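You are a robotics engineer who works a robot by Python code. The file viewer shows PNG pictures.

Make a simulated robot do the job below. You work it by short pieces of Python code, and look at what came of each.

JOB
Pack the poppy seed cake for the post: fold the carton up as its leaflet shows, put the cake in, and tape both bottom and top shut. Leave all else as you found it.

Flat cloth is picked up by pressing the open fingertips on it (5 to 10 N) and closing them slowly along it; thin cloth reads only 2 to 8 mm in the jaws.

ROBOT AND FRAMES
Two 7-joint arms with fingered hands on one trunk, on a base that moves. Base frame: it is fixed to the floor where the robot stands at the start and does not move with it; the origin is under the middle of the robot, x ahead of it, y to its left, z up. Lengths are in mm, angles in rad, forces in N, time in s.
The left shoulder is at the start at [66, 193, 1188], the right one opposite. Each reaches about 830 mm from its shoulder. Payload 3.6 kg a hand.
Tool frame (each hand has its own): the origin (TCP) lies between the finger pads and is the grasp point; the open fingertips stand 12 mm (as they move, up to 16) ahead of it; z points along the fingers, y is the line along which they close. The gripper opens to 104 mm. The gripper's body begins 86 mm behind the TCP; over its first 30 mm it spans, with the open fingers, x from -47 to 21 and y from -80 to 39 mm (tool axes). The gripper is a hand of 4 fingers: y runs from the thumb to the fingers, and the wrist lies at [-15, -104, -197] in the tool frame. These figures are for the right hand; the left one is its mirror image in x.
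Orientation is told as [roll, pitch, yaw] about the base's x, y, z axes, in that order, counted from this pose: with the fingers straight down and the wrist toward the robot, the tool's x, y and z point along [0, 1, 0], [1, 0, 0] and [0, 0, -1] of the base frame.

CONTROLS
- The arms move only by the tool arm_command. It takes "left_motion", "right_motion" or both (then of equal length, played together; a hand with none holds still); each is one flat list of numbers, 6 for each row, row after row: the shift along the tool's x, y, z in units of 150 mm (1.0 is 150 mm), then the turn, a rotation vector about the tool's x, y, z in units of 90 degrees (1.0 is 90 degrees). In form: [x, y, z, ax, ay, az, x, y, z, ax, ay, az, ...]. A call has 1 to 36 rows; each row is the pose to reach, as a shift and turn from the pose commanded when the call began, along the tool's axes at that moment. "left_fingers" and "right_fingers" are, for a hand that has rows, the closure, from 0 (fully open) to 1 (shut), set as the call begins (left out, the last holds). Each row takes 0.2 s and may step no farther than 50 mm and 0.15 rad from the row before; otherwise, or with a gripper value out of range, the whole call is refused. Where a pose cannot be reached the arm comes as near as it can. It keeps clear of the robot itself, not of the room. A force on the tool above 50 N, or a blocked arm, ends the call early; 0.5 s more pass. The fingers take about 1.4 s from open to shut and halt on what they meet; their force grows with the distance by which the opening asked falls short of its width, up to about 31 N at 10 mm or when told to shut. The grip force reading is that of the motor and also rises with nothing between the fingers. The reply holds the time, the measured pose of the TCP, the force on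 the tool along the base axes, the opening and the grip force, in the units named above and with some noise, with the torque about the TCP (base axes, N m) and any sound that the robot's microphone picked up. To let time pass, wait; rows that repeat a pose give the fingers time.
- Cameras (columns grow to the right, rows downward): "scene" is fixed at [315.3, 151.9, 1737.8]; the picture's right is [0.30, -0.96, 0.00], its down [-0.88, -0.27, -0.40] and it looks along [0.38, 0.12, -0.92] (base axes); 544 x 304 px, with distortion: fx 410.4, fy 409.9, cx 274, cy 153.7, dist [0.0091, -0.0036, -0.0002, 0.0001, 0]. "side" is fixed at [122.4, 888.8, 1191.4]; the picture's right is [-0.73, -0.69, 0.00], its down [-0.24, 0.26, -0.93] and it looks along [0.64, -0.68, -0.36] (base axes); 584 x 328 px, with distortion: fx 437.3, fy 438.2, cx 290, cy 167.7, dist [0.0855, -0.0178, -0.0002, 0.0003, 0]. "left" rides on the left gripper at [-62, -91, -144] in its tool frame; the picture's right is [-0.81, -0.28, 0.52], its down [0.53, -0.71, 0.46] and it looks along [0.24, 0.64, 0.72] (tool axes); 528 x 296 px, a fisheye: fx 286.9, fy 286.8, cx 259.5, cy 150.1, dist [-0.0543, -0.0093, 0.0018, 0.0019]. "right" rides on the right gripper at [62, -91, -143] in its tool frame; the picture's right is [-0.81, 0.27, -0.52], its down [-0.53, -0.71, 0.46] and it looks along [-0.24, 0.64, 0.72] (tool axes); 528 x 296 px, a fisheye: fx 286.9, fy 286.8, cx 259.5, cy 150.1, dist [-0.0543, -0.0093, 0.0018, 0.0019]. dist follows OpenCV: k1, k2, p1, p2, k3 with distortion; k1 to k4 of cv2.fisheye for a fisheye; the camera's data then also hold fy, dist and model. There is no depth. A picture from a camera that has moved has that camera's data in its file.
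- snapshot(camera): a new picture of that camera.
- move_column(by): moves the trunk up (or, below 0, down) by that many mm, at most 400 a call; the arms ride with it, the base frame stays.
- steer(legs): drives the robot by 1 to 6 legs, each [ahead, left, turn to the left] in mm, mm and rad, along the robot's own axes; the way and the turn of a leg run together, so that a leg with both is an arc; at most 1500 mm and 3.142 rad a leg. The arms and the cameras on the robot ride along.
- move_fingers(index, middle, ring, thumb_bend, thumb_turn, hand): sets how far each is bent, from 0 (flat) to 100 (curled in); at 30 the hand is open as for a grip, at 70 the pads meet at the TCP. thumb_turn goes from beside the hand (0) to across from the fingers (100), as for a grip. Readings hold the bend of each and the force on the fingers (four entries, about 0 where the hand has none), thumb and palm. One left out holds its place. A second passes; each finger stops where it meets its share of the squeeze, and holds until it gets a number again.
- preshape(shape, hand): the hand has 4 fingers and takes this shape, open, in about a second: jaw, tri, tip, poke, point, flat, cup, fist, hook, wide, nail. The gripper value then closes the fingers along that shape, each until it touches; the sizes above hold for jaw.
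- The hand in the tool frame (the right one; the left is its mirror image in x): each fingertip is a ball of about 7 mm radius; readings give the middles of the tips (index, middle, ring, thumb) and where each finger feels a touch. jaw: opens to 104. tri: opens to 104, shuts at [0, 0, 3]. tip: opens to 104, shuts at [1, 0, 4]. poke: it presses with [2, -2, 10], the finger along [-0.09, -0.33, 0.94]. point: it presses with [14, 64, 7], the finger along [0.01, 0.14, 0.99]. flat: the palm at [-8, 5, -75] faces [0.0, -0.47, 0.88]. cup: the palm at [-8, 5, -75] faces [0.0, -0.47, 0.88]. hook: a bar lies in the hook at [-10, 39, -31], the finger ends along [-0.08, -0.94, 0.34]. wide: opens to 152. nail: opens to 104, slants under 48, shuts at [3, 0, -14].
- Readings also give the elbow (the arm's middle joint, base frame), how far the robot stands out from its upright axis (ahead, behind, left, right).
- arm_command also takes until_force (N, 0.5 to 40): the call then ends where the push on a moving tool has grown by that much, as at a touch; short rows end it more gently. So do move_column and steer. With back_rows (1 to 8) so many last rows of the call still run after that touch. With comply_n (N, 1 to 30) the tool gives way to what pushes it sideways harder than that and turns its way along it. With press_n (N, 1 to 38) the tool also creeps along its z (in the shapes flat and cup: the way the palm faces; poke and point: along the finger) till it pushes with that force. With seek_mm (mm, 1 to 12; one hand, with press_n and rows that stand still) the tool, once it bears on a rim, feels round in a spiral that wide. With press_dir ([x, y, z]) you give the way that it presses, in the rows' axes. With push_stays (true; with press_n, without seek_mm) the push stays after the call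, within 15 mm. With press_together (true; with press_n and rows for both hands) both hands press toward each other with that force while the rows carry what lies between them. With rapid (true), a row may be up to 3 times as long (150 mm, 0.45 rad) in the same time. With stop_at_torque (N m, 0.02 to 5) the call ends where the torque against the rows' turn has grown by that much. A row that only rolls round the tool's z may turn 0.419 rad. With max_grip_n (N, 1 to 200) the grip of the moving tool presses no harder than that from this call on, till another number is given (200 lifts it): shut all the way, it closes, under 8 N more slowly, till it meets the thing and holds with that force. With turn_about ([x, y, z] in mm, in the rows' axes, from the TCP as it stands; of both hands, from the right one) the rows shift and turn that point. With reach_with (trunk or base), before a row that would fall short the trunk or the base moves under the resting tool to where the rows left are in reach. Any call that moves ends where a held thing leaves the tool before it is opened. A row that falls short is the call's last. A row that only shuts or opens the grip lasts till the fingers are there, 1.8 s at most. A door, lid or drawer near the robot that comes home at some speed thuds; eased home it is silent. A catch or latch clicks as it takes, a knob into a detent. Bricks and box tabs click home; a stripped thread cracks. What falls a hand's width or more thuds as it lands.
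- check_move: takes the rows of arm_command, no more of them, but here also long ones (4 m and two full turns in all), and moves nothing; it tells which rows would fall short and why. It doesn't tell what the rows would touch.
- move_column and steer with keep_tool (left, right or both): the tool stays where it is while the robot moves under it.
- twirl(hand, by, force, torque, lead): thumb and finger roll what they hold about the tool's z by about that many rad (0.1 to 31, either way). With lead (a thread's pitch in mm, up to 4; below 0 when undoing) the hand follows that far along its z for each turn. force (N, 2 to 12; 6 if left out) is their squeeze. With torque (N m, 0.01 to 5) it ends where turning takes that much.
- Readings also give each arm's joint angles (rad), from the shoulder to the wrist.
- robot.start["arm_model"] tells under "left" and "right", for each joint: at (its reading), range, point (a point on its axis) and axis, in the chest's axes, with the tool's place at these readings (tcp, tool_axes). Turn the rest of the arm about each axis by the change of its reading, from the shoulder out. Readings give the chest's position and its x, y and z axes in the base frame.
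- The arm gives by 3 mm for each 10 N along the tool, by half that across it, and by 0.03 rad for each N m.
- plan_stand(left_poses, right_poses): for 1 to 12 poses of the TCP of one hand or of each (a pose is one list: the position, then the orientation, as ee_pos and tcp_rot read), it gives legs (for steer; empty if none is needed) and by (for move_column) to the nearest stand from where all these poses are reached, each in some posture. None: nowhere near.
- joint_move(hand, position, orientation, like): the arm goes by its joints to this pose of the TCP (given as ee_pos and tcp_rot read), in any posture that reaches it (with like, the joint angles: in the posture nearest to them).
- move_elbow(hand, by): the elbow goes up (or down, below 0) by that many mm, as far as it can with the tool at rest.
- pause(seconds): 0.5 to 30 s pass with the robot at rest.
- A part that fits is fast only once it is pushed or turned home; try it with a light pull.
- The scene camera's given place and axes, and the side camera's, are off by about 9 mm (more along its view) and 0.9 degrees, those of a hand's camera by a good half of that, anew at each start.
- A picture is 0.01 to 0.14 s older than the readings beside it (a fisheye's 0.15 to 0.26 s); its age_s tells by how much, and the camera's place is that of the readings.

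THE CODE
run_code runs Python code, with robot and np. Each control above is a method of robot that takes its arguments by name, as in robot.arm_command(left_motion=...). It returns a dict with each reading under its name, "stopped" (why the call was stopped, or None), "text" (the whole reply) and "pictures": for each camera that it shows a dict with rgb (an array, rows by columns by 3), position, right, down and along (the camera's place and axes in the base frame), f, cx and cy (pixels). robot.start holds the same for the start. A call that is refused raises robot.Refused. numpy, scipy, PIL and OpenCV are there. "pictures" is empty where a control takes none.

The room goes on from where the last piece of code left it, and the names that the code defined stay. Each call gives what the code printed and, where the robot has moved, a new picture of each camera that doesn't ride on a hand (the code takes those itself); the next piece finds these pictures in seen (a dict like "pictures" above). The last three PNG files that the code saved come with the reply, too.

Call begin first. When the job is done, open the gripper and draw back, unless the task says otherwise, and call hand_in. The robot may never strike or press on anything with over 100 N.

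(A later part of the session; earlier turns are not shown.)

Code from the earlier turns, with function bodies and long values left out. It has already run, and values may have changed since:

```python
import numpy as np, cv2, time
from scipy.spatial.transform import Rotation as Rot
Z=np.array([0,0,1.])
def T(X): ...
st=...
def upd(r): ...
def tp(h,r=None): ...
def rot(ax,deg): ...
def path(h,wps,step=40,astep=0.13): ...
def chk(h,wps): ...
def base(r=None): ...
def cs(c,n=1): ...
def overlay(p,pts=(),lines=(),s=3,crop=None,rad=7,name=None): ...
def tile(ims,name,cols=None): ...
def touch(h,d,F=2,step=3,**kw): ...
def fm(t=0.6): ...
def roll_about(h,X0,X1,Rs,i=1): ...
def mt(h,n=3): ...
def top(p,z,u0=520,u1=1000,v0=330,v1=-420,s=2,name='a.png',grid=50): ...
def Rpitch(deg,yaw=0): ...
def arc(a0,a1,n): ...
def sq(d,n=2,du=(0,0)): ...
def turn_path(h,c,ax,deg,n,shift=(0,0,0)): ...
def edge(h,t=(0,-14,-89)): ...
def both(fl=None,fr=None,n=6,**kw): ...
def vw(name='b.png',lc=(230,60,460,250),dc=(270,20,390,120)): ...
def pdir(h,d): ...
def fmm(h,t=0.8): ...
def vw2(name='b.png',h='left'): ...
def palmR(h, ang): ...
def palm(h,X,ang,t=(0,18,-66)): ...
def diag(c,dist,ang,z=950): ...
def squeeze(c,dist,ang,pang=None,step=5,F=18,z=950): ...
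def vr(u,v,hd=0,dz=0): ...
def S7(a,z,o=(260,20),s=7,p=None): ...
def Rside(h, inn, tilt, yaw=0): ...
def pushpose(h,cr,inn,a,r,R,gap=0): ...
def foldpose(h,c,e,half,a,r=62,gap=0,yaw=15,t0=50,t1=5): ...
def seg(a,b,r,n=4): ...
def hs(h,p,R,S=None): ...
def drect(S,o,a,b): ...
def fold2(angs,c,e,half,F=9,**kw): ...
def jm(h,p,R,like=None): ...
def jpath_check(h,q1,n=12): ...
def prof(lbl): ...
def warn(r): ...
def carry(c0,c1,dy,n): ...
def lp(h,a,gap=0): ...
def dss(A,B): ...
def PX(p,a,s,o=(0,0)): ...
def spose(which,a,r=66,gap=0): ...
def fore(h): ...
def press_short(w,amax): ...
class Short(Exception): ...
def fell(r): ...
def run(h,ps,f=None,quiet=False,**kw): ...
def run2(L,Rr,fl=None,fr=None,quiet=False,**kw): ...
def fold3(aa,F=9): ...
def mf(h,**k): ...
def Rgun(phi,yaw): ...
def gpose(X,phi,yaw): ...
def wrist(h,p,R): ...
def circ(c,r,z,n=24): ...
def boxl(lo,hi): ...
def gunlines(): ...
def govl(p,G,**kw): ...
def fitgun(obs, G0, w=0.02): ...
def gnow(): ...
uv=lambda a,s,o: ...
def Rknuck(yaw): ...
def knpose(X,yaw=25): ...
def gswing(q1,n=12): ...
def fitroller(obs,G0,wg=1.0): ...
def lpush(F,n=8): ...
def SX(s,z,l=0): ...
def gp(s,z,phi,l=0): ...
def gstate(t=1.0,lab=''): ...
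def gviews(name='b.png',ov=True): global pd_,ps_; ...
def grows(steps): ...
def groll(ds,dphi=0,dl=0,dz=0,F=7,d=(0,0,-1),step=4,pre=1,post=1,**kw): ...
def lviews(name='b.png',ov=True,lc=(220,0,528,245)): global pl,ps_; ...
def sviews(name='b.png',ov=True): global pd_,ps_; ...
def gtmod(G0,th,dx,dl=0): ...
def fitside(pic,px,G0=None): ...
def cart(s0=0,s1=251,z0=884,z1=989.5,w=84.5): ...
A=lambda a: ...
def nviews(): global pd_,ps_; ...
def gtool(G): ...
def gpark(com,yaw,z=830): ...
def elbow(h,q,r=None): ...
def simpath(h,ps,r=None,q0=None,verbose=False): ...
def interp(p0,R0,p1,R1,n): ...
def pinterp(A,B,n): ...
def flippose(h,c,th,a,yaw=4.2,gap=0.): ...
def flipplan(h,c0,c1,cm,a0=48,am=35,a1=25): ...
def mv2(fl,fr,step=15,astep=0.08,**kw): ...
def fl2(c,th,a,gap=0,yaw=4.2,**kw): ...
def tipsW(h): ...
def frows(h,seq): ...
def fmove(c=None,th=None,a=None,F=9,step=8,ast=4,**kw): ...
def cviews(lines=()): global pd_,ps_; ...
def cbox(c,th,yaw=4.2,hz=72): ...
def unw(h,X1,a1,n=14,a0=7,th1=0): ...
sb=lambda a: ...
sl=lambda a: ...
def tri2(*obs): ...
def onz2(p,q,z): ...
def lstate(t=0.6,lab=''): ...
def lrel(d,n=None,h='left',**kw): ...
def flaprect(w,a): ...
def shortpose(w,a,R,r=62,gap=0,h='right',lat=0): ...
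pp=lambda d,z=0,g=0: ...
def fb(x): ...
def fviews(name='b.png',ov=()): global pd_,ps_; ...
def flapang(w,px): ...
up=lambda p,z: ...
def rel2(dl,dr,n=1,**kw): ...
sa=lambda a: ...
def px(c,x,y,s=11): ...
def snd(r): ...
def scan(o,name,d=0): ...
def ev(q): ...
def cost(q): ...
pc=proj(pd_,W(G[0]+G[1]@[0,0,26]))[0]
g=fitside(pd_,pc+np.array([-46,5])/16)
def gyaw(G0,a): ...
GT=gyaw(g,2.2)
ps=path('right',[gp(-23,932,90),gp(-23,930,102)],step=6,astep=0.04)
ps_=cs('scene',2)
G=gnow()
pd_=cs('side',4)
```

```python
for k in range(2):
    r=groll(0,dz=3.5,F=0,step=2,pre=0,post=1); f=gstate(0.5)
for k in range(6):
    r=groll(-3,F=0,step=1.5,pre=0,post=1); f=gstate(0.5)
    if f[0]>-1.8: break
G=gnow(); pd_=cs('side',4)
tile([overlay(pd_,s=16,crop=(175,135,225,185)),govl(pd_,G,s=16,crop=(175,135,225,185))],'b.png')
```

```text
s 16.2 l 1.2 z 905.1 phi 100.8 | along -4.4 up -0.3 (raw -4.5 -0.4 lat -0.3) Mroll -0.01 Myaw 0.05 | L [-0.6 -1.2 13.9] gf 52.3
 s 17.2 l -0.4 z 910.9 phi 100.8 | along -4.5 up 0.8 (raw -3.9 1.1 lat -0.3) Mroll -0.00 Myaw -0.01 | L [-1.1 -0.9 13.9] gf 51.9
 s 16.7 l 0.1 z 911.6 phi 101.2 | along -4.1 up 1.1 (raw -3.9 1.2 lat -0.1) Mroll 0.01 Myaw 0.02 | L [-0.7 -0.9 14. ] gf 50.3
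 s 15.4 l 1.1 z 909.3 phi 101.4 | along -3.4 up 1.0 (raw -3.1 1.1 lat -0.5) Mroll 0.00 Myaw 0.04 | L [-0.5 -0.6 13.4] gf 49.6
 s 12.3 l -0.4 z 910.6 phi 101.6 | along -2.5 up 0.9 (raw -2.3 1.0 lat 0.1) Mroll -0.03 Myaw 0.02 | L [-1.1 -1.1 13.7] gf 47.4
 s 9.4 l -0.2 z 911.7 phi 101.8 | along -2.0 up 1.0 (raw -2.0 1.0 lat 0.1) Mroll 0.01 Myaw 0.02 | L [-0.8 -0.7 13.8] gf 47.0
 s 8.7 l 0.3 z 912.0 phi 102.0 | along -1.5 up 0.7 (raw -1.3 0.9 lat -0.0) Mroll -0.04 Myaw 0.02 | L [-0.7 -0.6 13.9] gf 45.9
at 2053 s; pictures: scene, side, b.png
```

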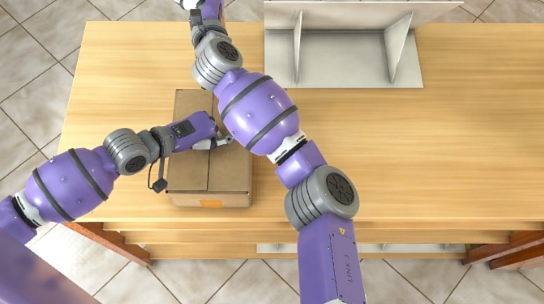

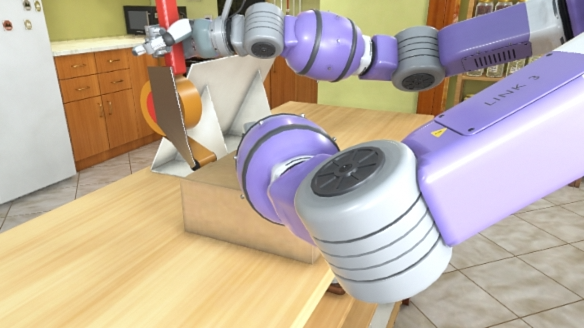

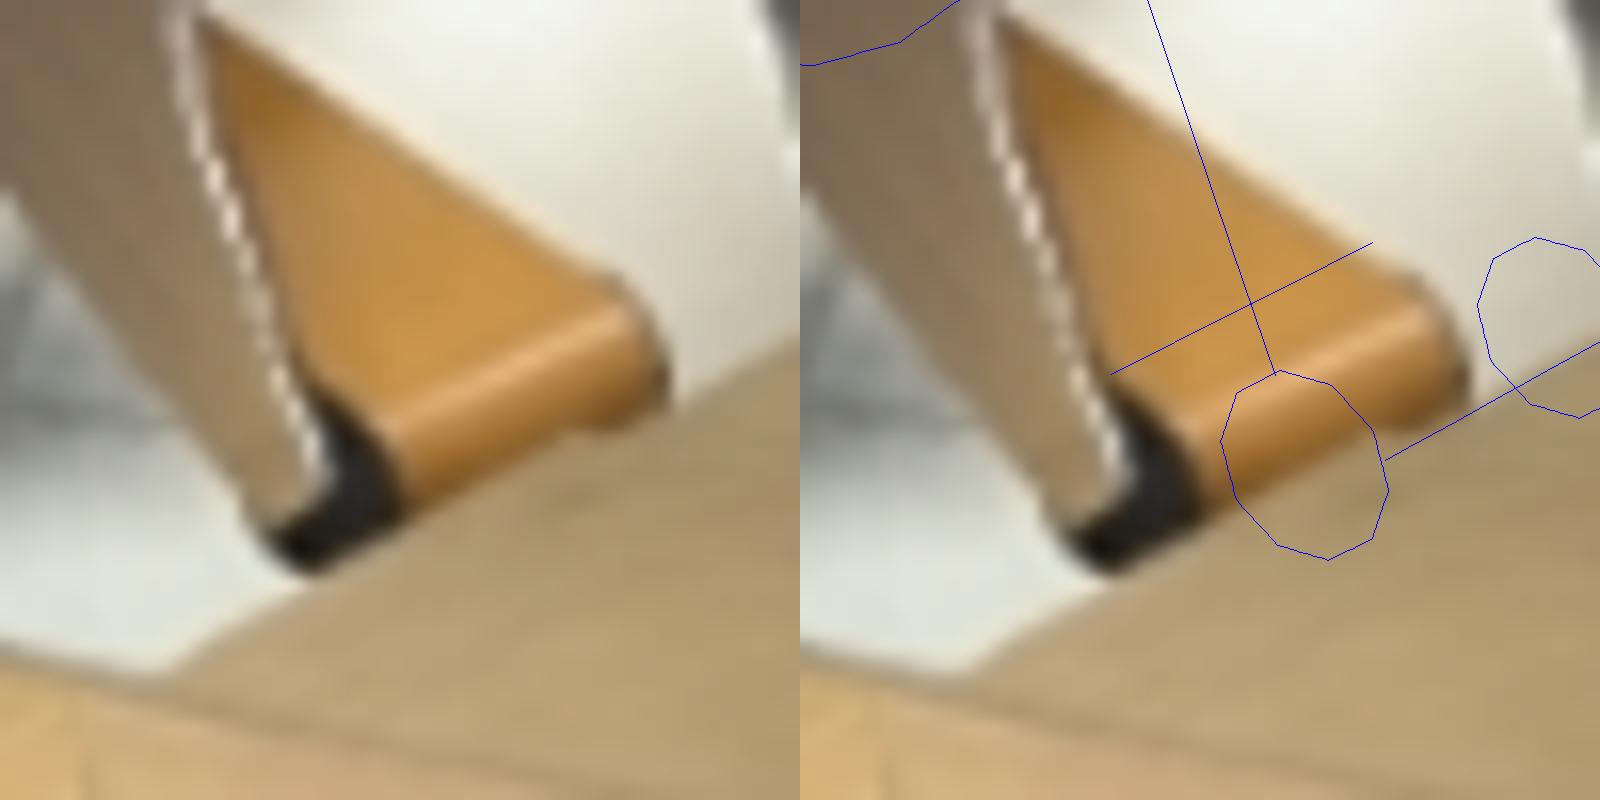

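```python
GT0={k:v.copy() for k,v in GT.items()}
g=fitside(pd_,px((175,135),322,486,16)); GT=g; gstate(0.5)
for k in range(6):
    r=groll(0,dz=2.5,F=0,step=1.3,pre=0,post=1); f=gstate(0.5)
    if f[0]>-0.4 and f[1]<0.3: break
G=gnow(); pd_=cs('side',4)
tile([overlay(pd_,s=16,crop=(175,135,225,185)),govl(pd_,G,s=16,crop=(175,135,225,185))],'b.png')
```

```text
swing -6.9 deg slip 0.6 | s -17.4 l 0.3 z 905.4 phi 95.1
 s -17.3 l 0.2 z 905.5 phi 95.1 | along -1.3 up 0.5 (raw -1.5 0.4 lat -0.3) Mroll -0.04 Myaw 0.02 | L [-0.7 -0.8 13.7] gf 45.6
 s -16.2 l 0.6 z 908.8 phi 95.3 | along -1.0 up 1.1 (raw -0.9 1.2 lat 0.2) Mroll -0.02 Myaw 0.02 | L [-0.3 -0.7 13.2] gf 45.0
 s -16.6 l 0.8 z 909.8 phi 95.4 | along -0.4 up -0.2 (raw -0.3 -0.1 lat 0.0) Mroll 0.03 Myaw 0.03 | L [-0.2 -0.4 13.5] gf 44.7
at 2056 s; pictures: scene, side, b.png
```

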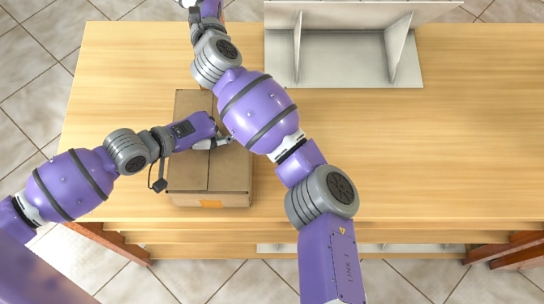

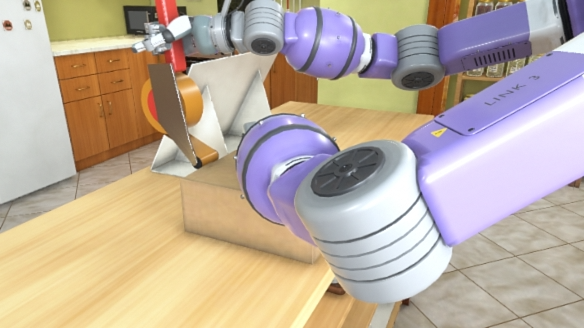

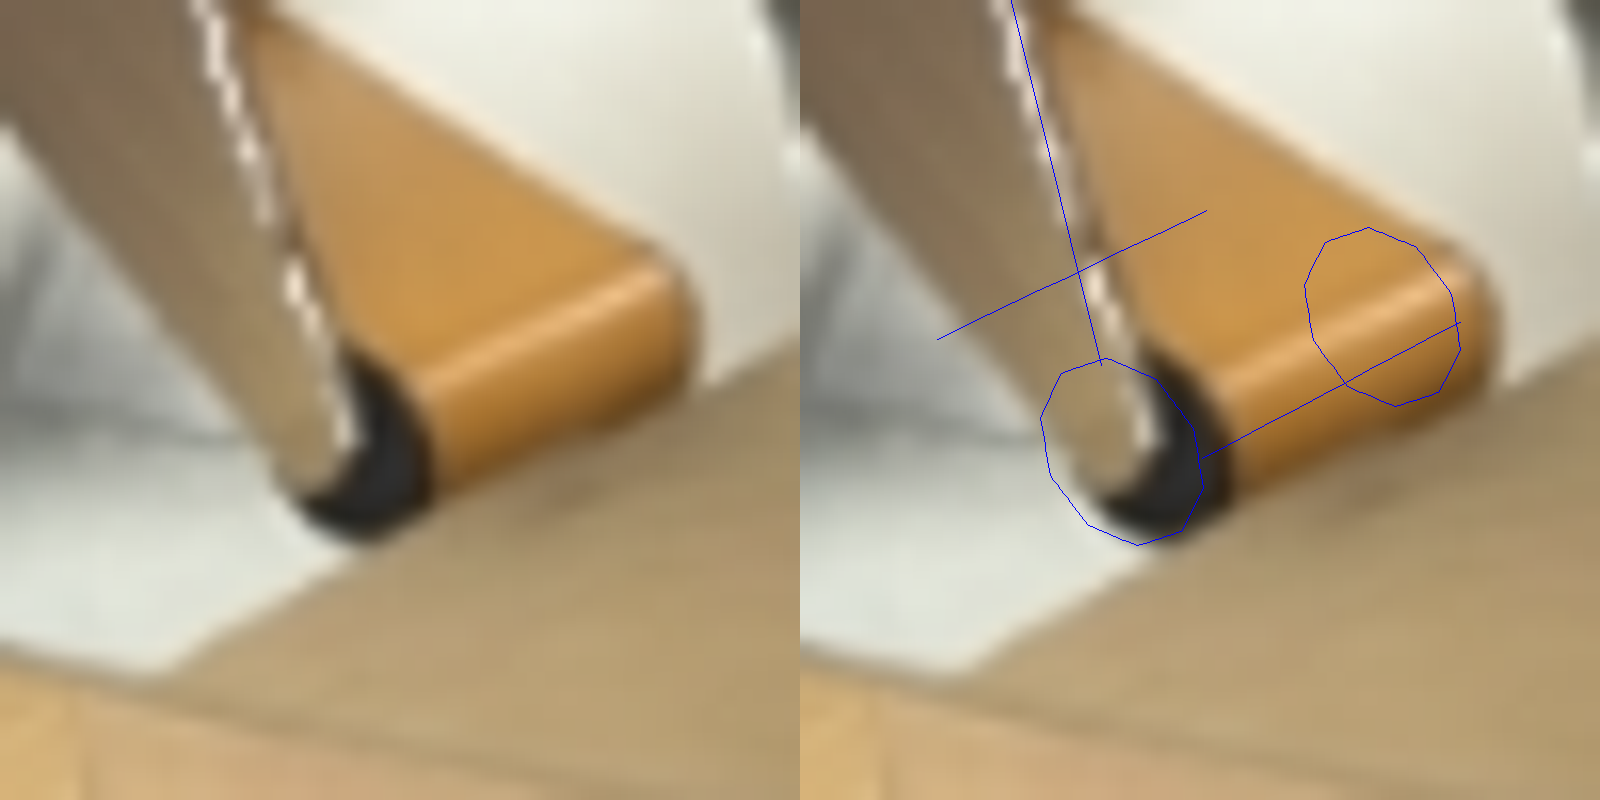

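```python
GT0={k:v.copy() for k,v in GT.items()}
g=fitside(pd_,px((175,135),354,448,16)); GT=g; gstate(0.5)
groll(2,dz=5,F=0,step=2,pre=0); gstate(0.5)
groll(4,dz=5,dphi=-2,F=0,step=2,pre=0); gstate(0.5)
groll(8,dz=1,dphi=-2,F=0,step=2,pre=0); f=gstate(0.5)
G=gnow(); pd_=cs('side',4)
tile([overlay(pd_,s=16,crop=(175,135,225,185)),govl(pd_,G,s=16,crop=(175,135,225,185))],'b.png')
```

```text
swing 1.2 deg slip 0.2 | s -11.9 l 0.8 z 911.1 phi 96.6
 s -11.8 l 0.9 z 911.1 phi 96.6 | along -0.3 up 0.3 (raw -0.1 0.4 lat 0.1) Mroll 0.02 Myaw 0.01 | L [-0.7 -0.7 13.4] gf 44.2
 s -10.4 l 0.5 z 916.7 phi 96.5 | along -0.2 up -0.1 (raw 0.3 0.1 lat -0.1) Mroll -0.01 Myaw -0.01 | L [-0.5 -0.8 13.6] gf 43.3
 s -6.0 l 1.1 z 921.3 phi 94.5 | along -0.0 up -0.0 (raw 0.3 0.1 lat -0.0) Mroll -0.03 Myaw -0.00 | L [-0.2 -0.5 13.7] gf 43.6
 s 0.5 l 0.0 z 922.2 phi 92.4 | along -0.2 up 0.1 (raw -0.1 0.2 lat 0.3) Mroll 0.00 Myaw -0.03 | L [-0.6 -0.7 13.6] gf 43.4
at 2061 s; pictures: scene, side, b.png
```

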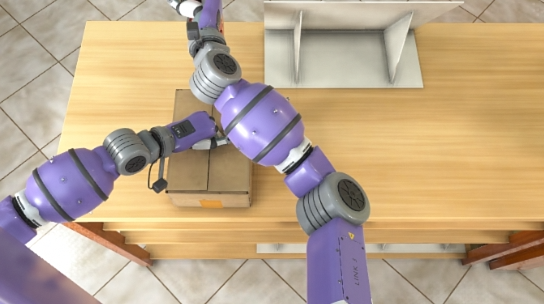

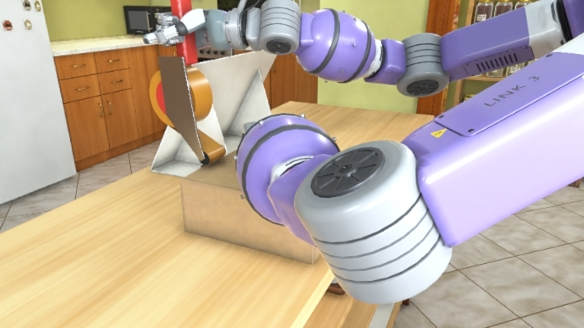

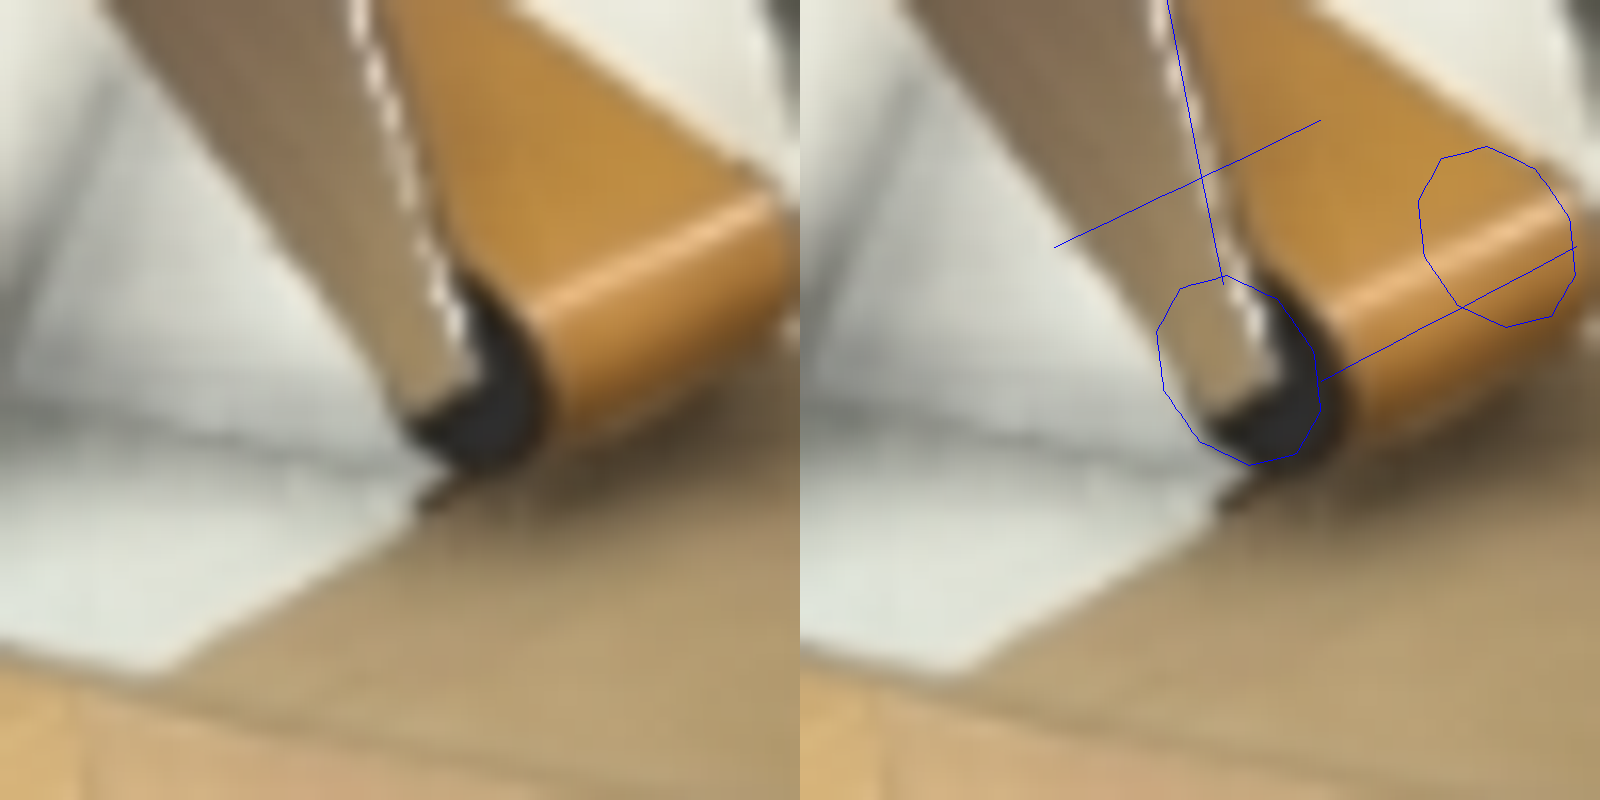

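```python
GT0={k:v.copy() for k,v in GT.items()}
g=fitside(pd_,px((175,135),472,378,16)); GT=g; gstate(0.5)
groll(7,dphi=-2,F=0,step=2,pre=0); gstate(0.5)
for k in range(8):
    groll(0,dz=-1.5,F=0,pre=0); f=gstate(0.4)
    if f[1]>5: break
groll(10,F=7,step=2.5,pre=2); gstate(0.5)
groll(20,F=7,step=3,pre=1); gstate(0.5)
G=gnow(); pd_=cs('side',4); ps_=cs('scene',2)
tile([overlay(pd_,s=11,crop=(175,115,255,195)),govl(ps_,G,s=4.5,crop=(120,20,320,220))],'b.png')
```

```text
swing 1.2 deg slip -0.9 | s 5.1 l 0.1 z 922.1 phi 93.6
 s 5.1 l 0.0 z 922.2 phi 93.6 | along -0.3 up 0.5 (raw 0.1 0.6 lat 0.2) Mroll -0.05 Myaw -0.03 | L [-0.6 -0.8 13.8] gf 43.6
 s 13.9 l 1.2 z 922.5 phi 91.7 | along -0.0 up -0.2 (raw 0.6 -0.0 lat 0.3) Mroll -0.01 Myaw -0.01 | L [-0.9 -0.8 13.5] gf 43.4
Traceback (most recent call last):
  File "code323", line 5, in <module>
    groll(0,dz=-1.5,F=0,pre=0); f=gstate(0.4)
                                  ~~~~~~^^^^^
  File "code172", line 4, in gstate
    r=upd(robot.pause(seconds=t)); G=gnow(); X=G[0]; F=T(r['right_mean force'])-[0,0,Wg]; phi=np.degrees(np.arctan2(G[1][2,0],G[1][:,0]@dS))
          ~~~~~~~~~~~^^^^^^^^^^^
Refused: 0.4 is not a number from 0.5 to 30
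at 2064 s; pictures: scene, side
```

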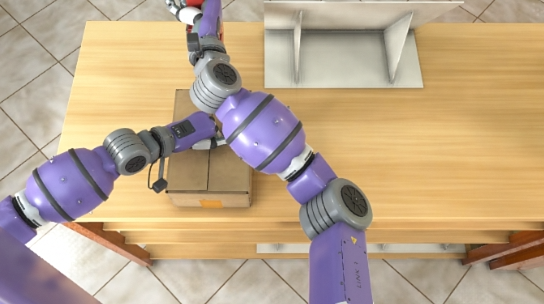

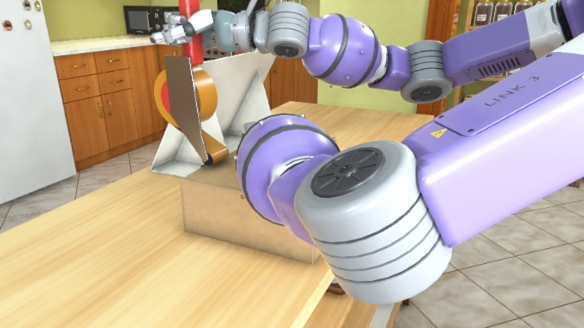

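```python
f=gstate(0.5)
for k in range(8):
    if f[1]>5: break
    groll(0,dz=-1.5,F=0,pre=0); f=gstate(0.5)
groll(10,F=7,step=2.5,pre=2); gstate(0.5)
groll(20,F=7,step=3,pre=1); gstate(0.5)
G=gnow(); pd_=cs('side',4); ps_=cs('scene',2)
tile([overlay(pd_,s=11,crop=(175,115,255,195)),govl(ps_,G,s=4.5,crop=(120,20,320,220))],'b.png')
```

```text
s 13.2 l 1.6 z 920.6 phi 91.7 | along -0.2 up 0.1 (raw -0.1 0.1 lat -0.1) Mroll -0.02 Myaw -0.02 | L [-0.5 -0.4 13.7] gf 43.5
 s 14.3 l 1.4 z 920.1 phi 91.6 | along -0.2 up -0.1 (raw 0.4 0.1 lat 0.0) Mroll -0.02 Myaw -0.01 | L [-0.  -0.5 13.5] gf 43.9
 s 13.2 l -0.1 z 918.7 phi 91.6 | along -0.1 up -0.1 (raw -0.2 -0.1 lat -0.1) Mroll -0.00 Myaw -0.02 | L [-0.5 -0.8 13.5] gf 43.4
 s 15.7 l 1.2 z 917.4 phi 91.9 | along -0.5 up 2.4 (raw -0.2 2.5 lat 0.2) Mroll -0.08 Myaw -0.02 | L [-0.5 -0.7 13.4] gf 42.7
 s 14.1 l 0.9 z 916.2 phi 92.0 | along -0.4 up 2.7 (raw -0.4 2.7 lat 0.2) Mroll -0.10 Myaw -0.01 | L [-0.3  0.  13.4] gf 43.4
  !! heard: rip
 s 16.3 l -0.6 z 914.8 phi 92.1 | along -1.0 up 6.6 (raw -0.7 6.7 lat 0.3) Mroll -0.07 Myaw -0.05 | L [ 0.7 -0.5 13.5] gf 42.8
  !! heard: rip
 s 26.9 l -1.7 z 914.8 phi 92.4 | along -0.8 up 7.2 (raw -0.7 7.2 lat 0.2) Mroll -0.11 Myaw -0.04 | L [ 0.7 -0.4 13.5] gf 43.1
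  !! heard: rip
 s 46.0 l -0.4 z 914.1 phi 92.3 | along -0.9 up 7.0 (raw -0.7 7.1 lat -0.3) Mroll -0.08 Myaw 0.02 | L [ 0.3 -0.  12.5] gf 42.7
at 2075 s; pictures: scene, side, b.png
```

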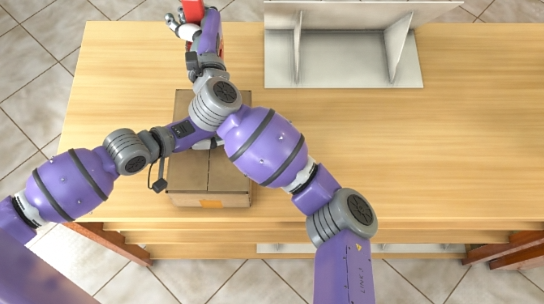

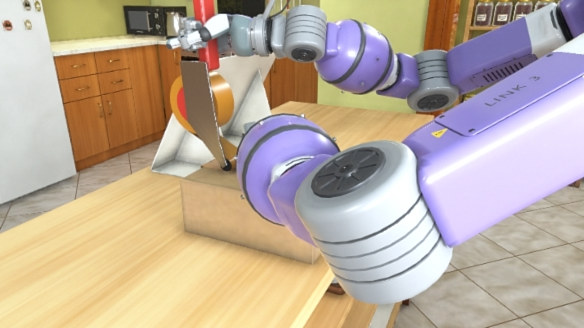

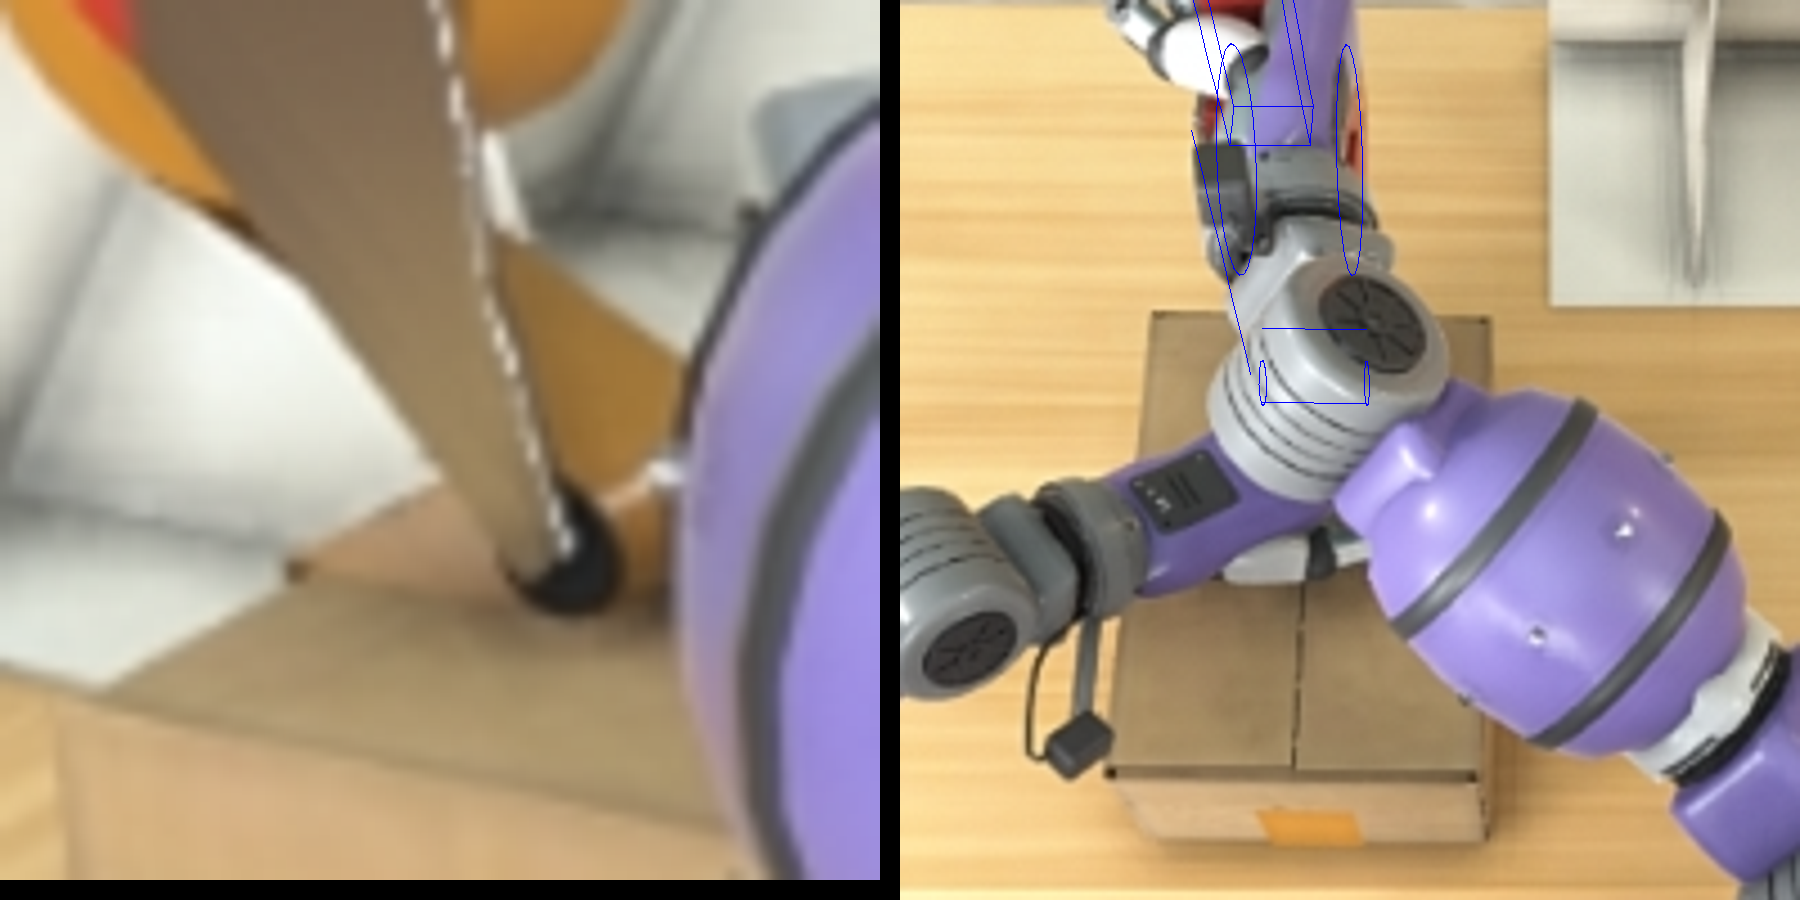

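```python
groll(0,F=9,pre=3,post=2); gstate(0.6)
P,R=tp('left'); LP0=(P.copy(),R.copy())
run('left',[(P+Z*k,R) for k in (1,2,4,6,9,13,18,25)],quiet=True)
gstate(0.6,lab='left up')
tg_=(P+np.array([-20,200,45]),R)
print(chk('left',[tg_]))
fviews('a.png')
```

```text
s 46.2 l -0.4 z 915.1 phi 92.4 | along -1.1 up 8.8 (raw -0.9 8.8 lat -0.1) Mroll -0.10 Myaw -0.02 | L [ 0.2 -0.8 13.1] gf 42.9
left up s 47.5 l -1.5 z 914.3 phi 92.6 | along -0.8 up 8.7 (raw -1.0 8.7 lat -0.1) Mroll -0.09 Myaw 0.02 | L [ 0.3  0.4 -0.2] gf 42.0
['every row is in reach']
at 2080 s; pictures: scene, side, a.png
```

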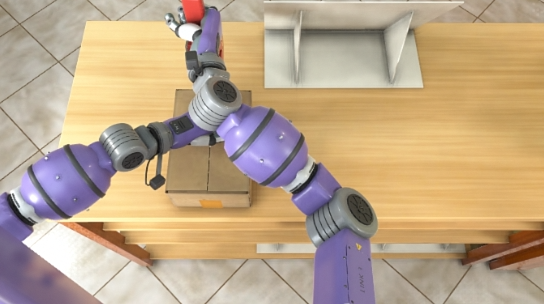

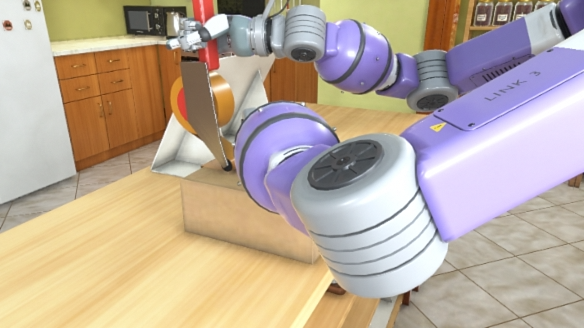

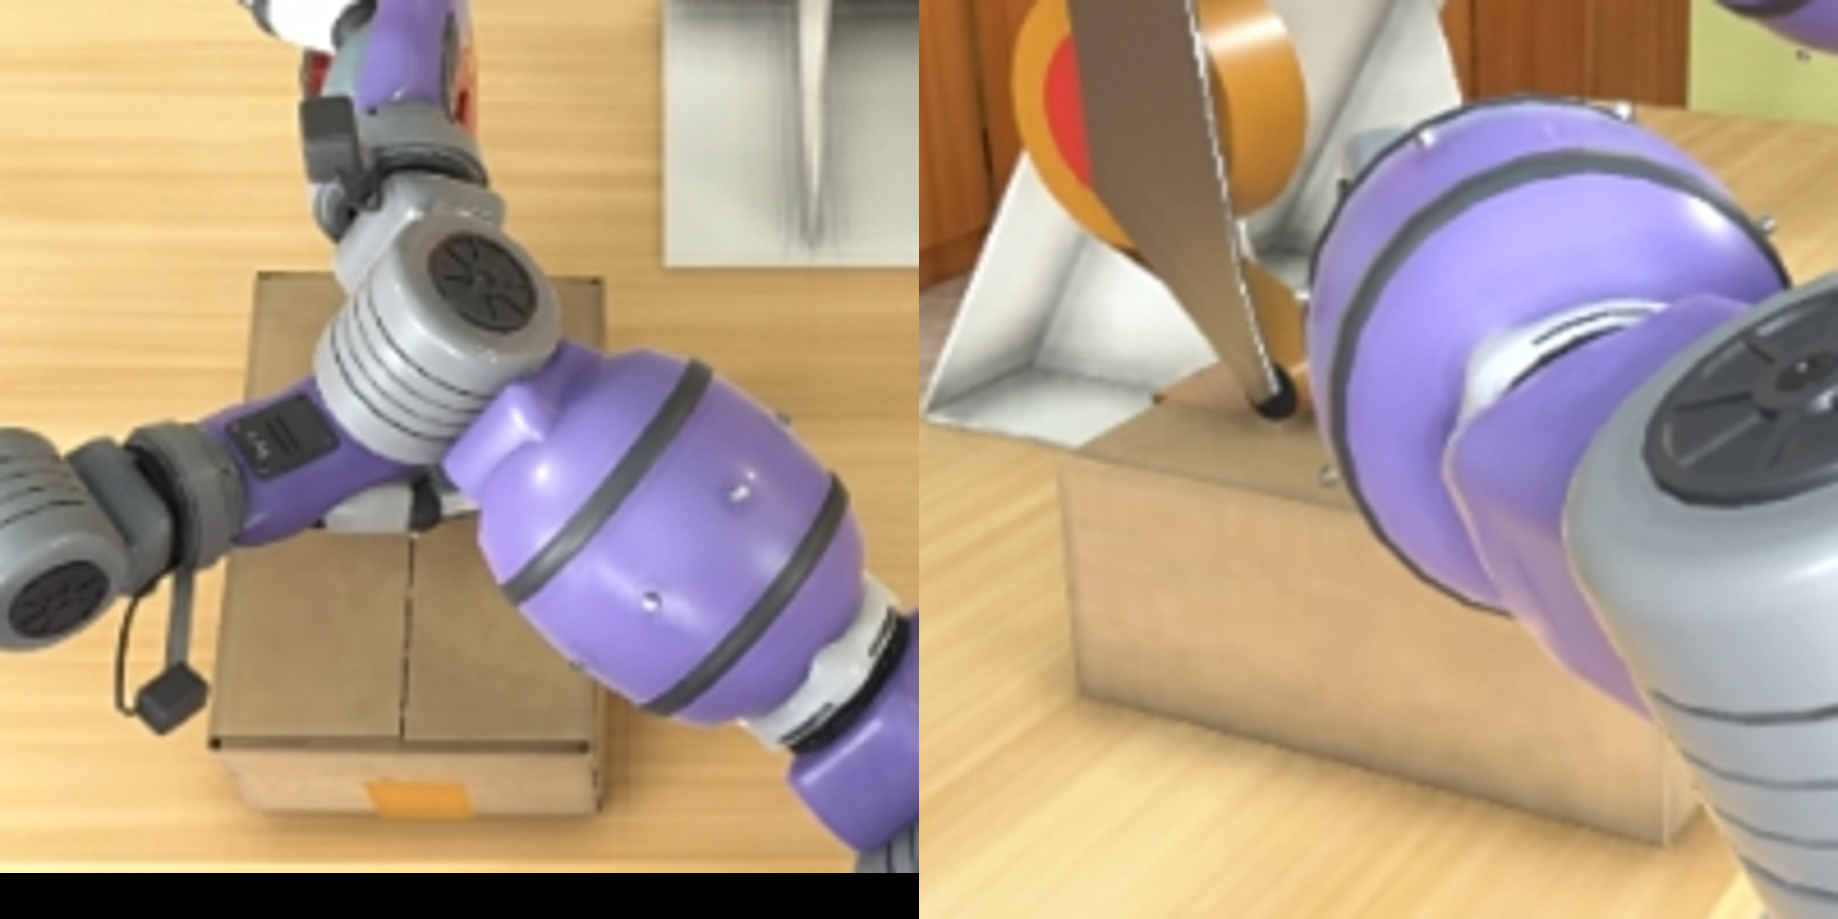

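```python
run('left',path('left',[tg_],step=20),quiet=True)
seq=[gp(110,915,87),gp(170,915,83),gp(215,915,80),gp(245,915,78),gp(264,905,45),gp(263,897,7),gp(263,851,7),gp(262,853,58)]
print(chk('right',seq)); o=simpath('right',seq,verbose=True)
groll(60,dphi=-5,dl=1,F=8); gstate(0.6)
G=gnow(); pd_=cs('side',2); ps_=cs('scene',2); pl=cs('left',2)
tile([govl(pl,G,s=3,crop=(228,0,528,296)),govl(ps_,G,s=4.5,crop=(120,20,320,220))],'b.png')
```

```text
['right hand would fall short: row 8 (row 8: joint 6, 7 at its end (1 is at the shoulder); short by 71.0 mm and 0.314 rad; another posture of the arm reaches the last pose; with reach_with the robot looks for a place from which the rows are in reach)']
0.0 [ 1.32  0.29 -0.93  1.87 -0.32 -0.99  2.57] [ 480. -105. 1004.]
0.0 [ 1.2   0.33 -0.97  2.14 -0.47 -1.13  2.56] [ 453. -116.  977.]
0.0 [ 1.12  0.34 -1.04  2.31 -0.61 -1.22  2.53] [ 433. -119.  959.]
0.0 [ 1.06  0.34 -1.1   2.41 -0.72 -1.27  2.5 ] [ 418. -118.  947.]
0.0 [ 0.96  0.49 -1.64  2.3  -1.82 -1.3   2.9 ] [ 374. -160.  936.]
0.0 [ 1.11  0.33 -2.04  1.64 -2.46 -1.81  2.98] [ 409. -115.  940.]
0.0 [ 1.1   0.23 -2.16  1.42 -2.41 -1.98  2.98] [409. -85. 933.]
0.0 [ 1.34  0.44 -1.92  2.28 -1.42 -1.66  2.97] [ 457. -145.  994.]
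  !! heard: rip, rip
 s 107.7 l 0.3 z 914.7 phi 87.6 | along -0.8 up 10.9 (raw -0.6 11.0 lat 0.4) Mroll -0.11 Myaw -0.00 | L [-0.1 -0.3  0.1] gf 41.9
at 2086 s; pictures: scene, side, b.png
```

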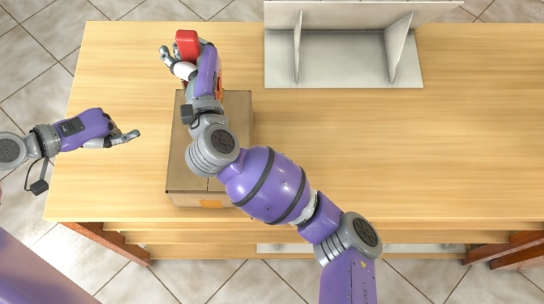

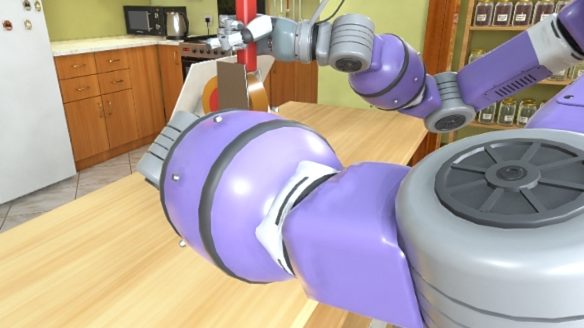

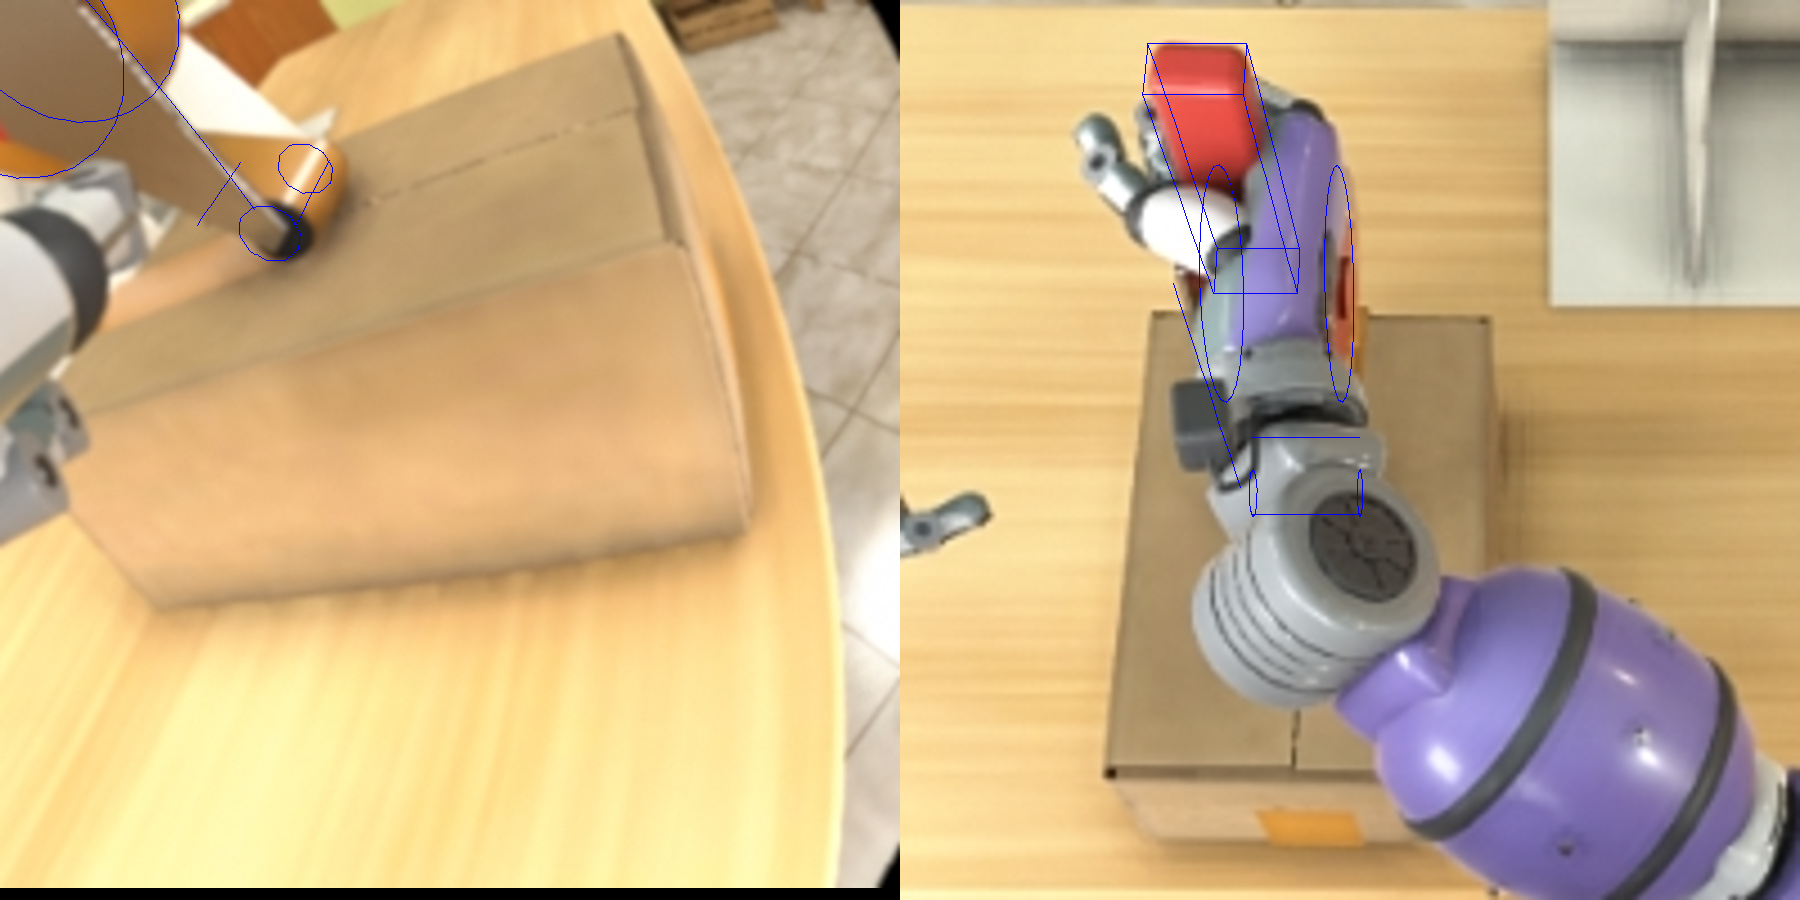

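```python
print(st.r['right_joint angles'],T(st.r['right_elbow']))
r=upd(robot.move_elbow(hand='right',by=-70)); warn(r); print(r['right_joint angles'],T(r['right_elbow'])); gstate(0.6)
print(fore('right').round())
seq=[gp(170,915,83),gp(215,915,80),gp(245,915,78),gp(264,905,70),gp(264,905,45),gp(264,900,25),gp(263,897,7),gp(263,851,7),gp(262,853,30),gp(262,853,58)]
print(chk('right',seq)); o=simpath('right',seq,verbose=True)
```

```text
[1.309, 0.264, -0.895, 1.85, -0.305, -0.983, 2.524] [ 476.483 -100.451 1001.4  ]
[1.038, -0.045, -0.522, 1.852, -0.279, -0.836, 1.995] [428.589  -9.874 940.5  ]
 s 104.9 l 0.7 z 914.9 phi 87.0 | along -0.6 up 9.1 (raw -0.6 9.1 lat -0.3) Mroll -0.06 Myaw 0.03 | L [ 0.1  0.  -0.2] gf 41.1
[[ 602.  131. 1127.   52.]
 [ 568.  103. 1090.   55.]
 [ 542.   82. 1062.   68.]
 [ 516.   61. 1034.   68.]
 [ 489.   39. 1006.   55.]
 [ 463.   18.  978.   48.]
 [ 429.  -10.  940.   60.]]
['every row is in reach']
0.0 [ 0.85 -0.03 -0.6   2.14 -0.41 -0.89  1.98] [376. -14. 911.]
0.0 [ 0.71 -0.02 -0.68  2.31 -0.54 -0.9   1.98] [334. -16. 893.]
0.0 [ 0.61 -0.01 -0.74  2.41 -0.64 -0.88  1.97] [303. -17. 885.]
0.0 [ 0.39  0.04 -0.81  2.46 -0.93 -0.63  2.1 ] [233. -31. 877.]
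0.0 [ 0.71  0.48 -1.4   2.3  -1.94 -1.08  2.98] [ 314. -158.  910.]
0.0 [ 1.1   0.43 -1.95  2.   -2.2  -1.6   2.98] [ 403. -144.  946.]
0.0 [ 1.11  0.33 -2.04  1.64 -2.46 -1.81  2.98] [ 409. -115.  940.]
0.0 [ 1.1   0.23 -2.16  1.42 -2.41 -1.98  2.98] [409. -85. 933.]
0.0 [ 1.21  0.35 -2.12  1.9  -2.05 -1.79  2.98] [ 430. -123.  958.]
0.0 [ 1.33  0.44 -1.91  2.28 -1.43 -1.65  2.97] [ 455. -146.  993.]
at 2088 s; pictures: scene, side
```

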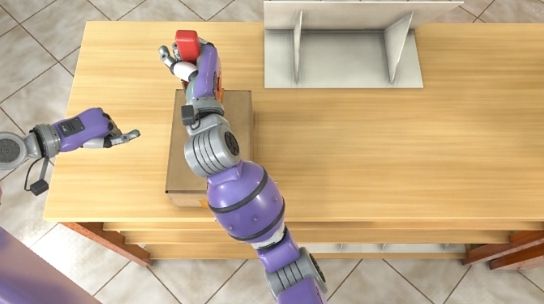

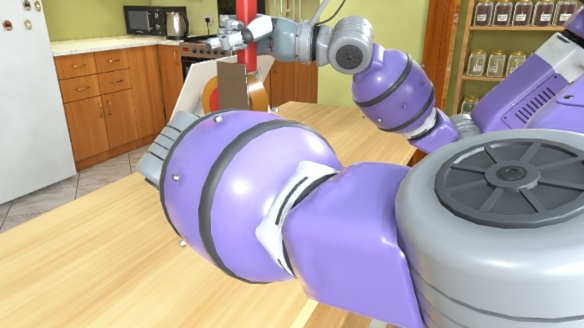

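```python
def fine(seq,start=None):
    ps=[]; A=start or tp('right')
    for B in seq:
        n=max(1,int(np.ceil(max(np.linalg.norm(B[0]-A[0])/12,np.linalg.norm(Rot.from_matrix(A[1].T@B[1]).as_rotvec())/0.05)))); ps+=pinterp(A,B,n); A=B
    return ps
seqA=[gp(170,915,83),gp(215,915,80),gp(245,915,78),gp(264,905,70)]+[gp(264,900,f_) for f_ in (60,50,40,30,20)]+[gp(263,897,7),gp(263,851,7)]+[gp(262,853,f_) for f_ in (20,30,40,50,58)]
psA=fine(seqA); print(len(psA))
b0=base()[0]
for du,dv,dz in [(0,0,0),(-40,0,0),(0,-50,0),(0,50,0),(-40,50,0),(-40,-50,0),(-40,0,40),(-40,0,-40),(-70,50,0),(-70,0,0)]:
    rv=vr(b0[0]+du,b0[1]+dv,0,dz); o=simpath('right',psA,r=rv); Q=np.array([x[1] for x in o]); E=np.array([x[0] for x in o])
    print((du,dv,dz),'err %.1f'%E.max(),'min',Q.min(0).round(2),'max',Q.max(0).round(2),'step %.2f'%np.abs(np.diff(Q,axis=0)).max())
```

```text
70
(0, 0, 0) err 0.0 min [ 0.17 -0.04 -2.16  1.42 -2.46 -1.98  1.97] max [ 1.32  0.5  -0.53  2.46 -0.3  -0.31  2.98] step 0.27
(-40, 0, 0) err 0.0 min [-0.17 -0.38 -0.71  1.36 -1.13 -0.84  1.25] max [ 1.1   0.   -0.19  2.36 -0.27  1.85  2.18] step 0.19
(0, -50, 0) err 0.0 min [ 0.38 -0.17 -2.15  1.31 -2.43 -1.96  2.02] max [ 1.26  0.33 -0.58  2.33 -0.44 -0.58  2.98] step 0.14
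(0, 50, 0) err 14.0 min [ 0.61  0.09 -2.34  1.53 -2.48 -1.99  1.95] max [ 1.57  0.67 -0.47  2.49 -0.16 -0.85  2.98] step 0.46
(-40, 50, 0) err 0.0 min [-0.15 -0.25 -0.58  1.44 -0.84 -0.84  1.33] max [ 1.08  0.12 -0.15  2.46 -0.13  1.85  2.05] step 0.13
(-40, -50, 0) err 10.7 min [ 0.38 -0.18 -2.27  1.31 -2.25 -1.99  2.03] max [ 1.49  0.33 -0.53  2.24 -0.41 -0.43  2.98] step 0.19
(-40, 0, 40) err 0.0 min [-0.16 -0.38 -0.64  1.12 -1.01 -0.7   1.17] max [ 1.02 -0.02 -0.16  2.29 -0.33  1.98  2.11] step 0.15
(-40, 0, -40) err 0.6 min [ 0.22 -0.07 -2.18  1.55 -2.34 -1.95  1.94] max [ 1.48  0.5  -0.49  2.43 -0.22 -0.18  2.98] step 0.34
(-70, 50, 0) err 0.0 min [-0.04 -0.24 -0.54  1.38 -0.77 -0.79  1.34] max [ 1.15  0.11 -0.14  2.38 -0.11  1.82  2.03] step 0.12
(-70, 0, 0) err 0.0 min [-0.06 -0.38 -0.65  1.29 -1.02 -0.79  1.26] max [ 1.17 -0.01 -0.17  2.28 -0.25  1.83  2.12] step 0.15
at 2088 s; pictures: none, as the robot has not moved
```

```python
groll(50,dphi=-3,F=7.5); gstate(0.6)
groll(45,dphi=-3,F=7.5); gstate(0.6)
print(st.r['right_joint angles'],T(st.r['right_elbow']),T(st.r['left_elbow']))
G=gnow(); ps_=cs('scene',2); pl=cs('left',2)
tile([govl(pl,G,s=3,crop=(228,0,528,296)),govl(ps_,G,s=4.5,crop=(120,40,320,240))],'b.png')
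```

```text
!! heard: rip, rip
 s 154.9 l 0.2 z 915.0 phi 84.1 | along -0.6 up 7.9 (raw -0.5 7.9 lat 0.0) Mroll -0.10 Myaw -0.04 | L [ 0.1 -0.2 -0. ] gf 40.9
  !! heard: rip, rip, rip
 s 198.8 l -0.3 z 914.6 phi 80.8 | along -0.4 up 8.3 (raw -0.5 8.3 lat -0.3) Mroll 0.03 Myaw -0.00 | L [0.2 0.2 0.3] gf 41.2
[0.733, -0.059, -0.628, 2.253, -0.485, -0.881, 1.923] [343.53   -5.361 895.   ] [ 361.787  613.955 1088.4  ]
at 2096 s; pictures: scene, side, b.png
```

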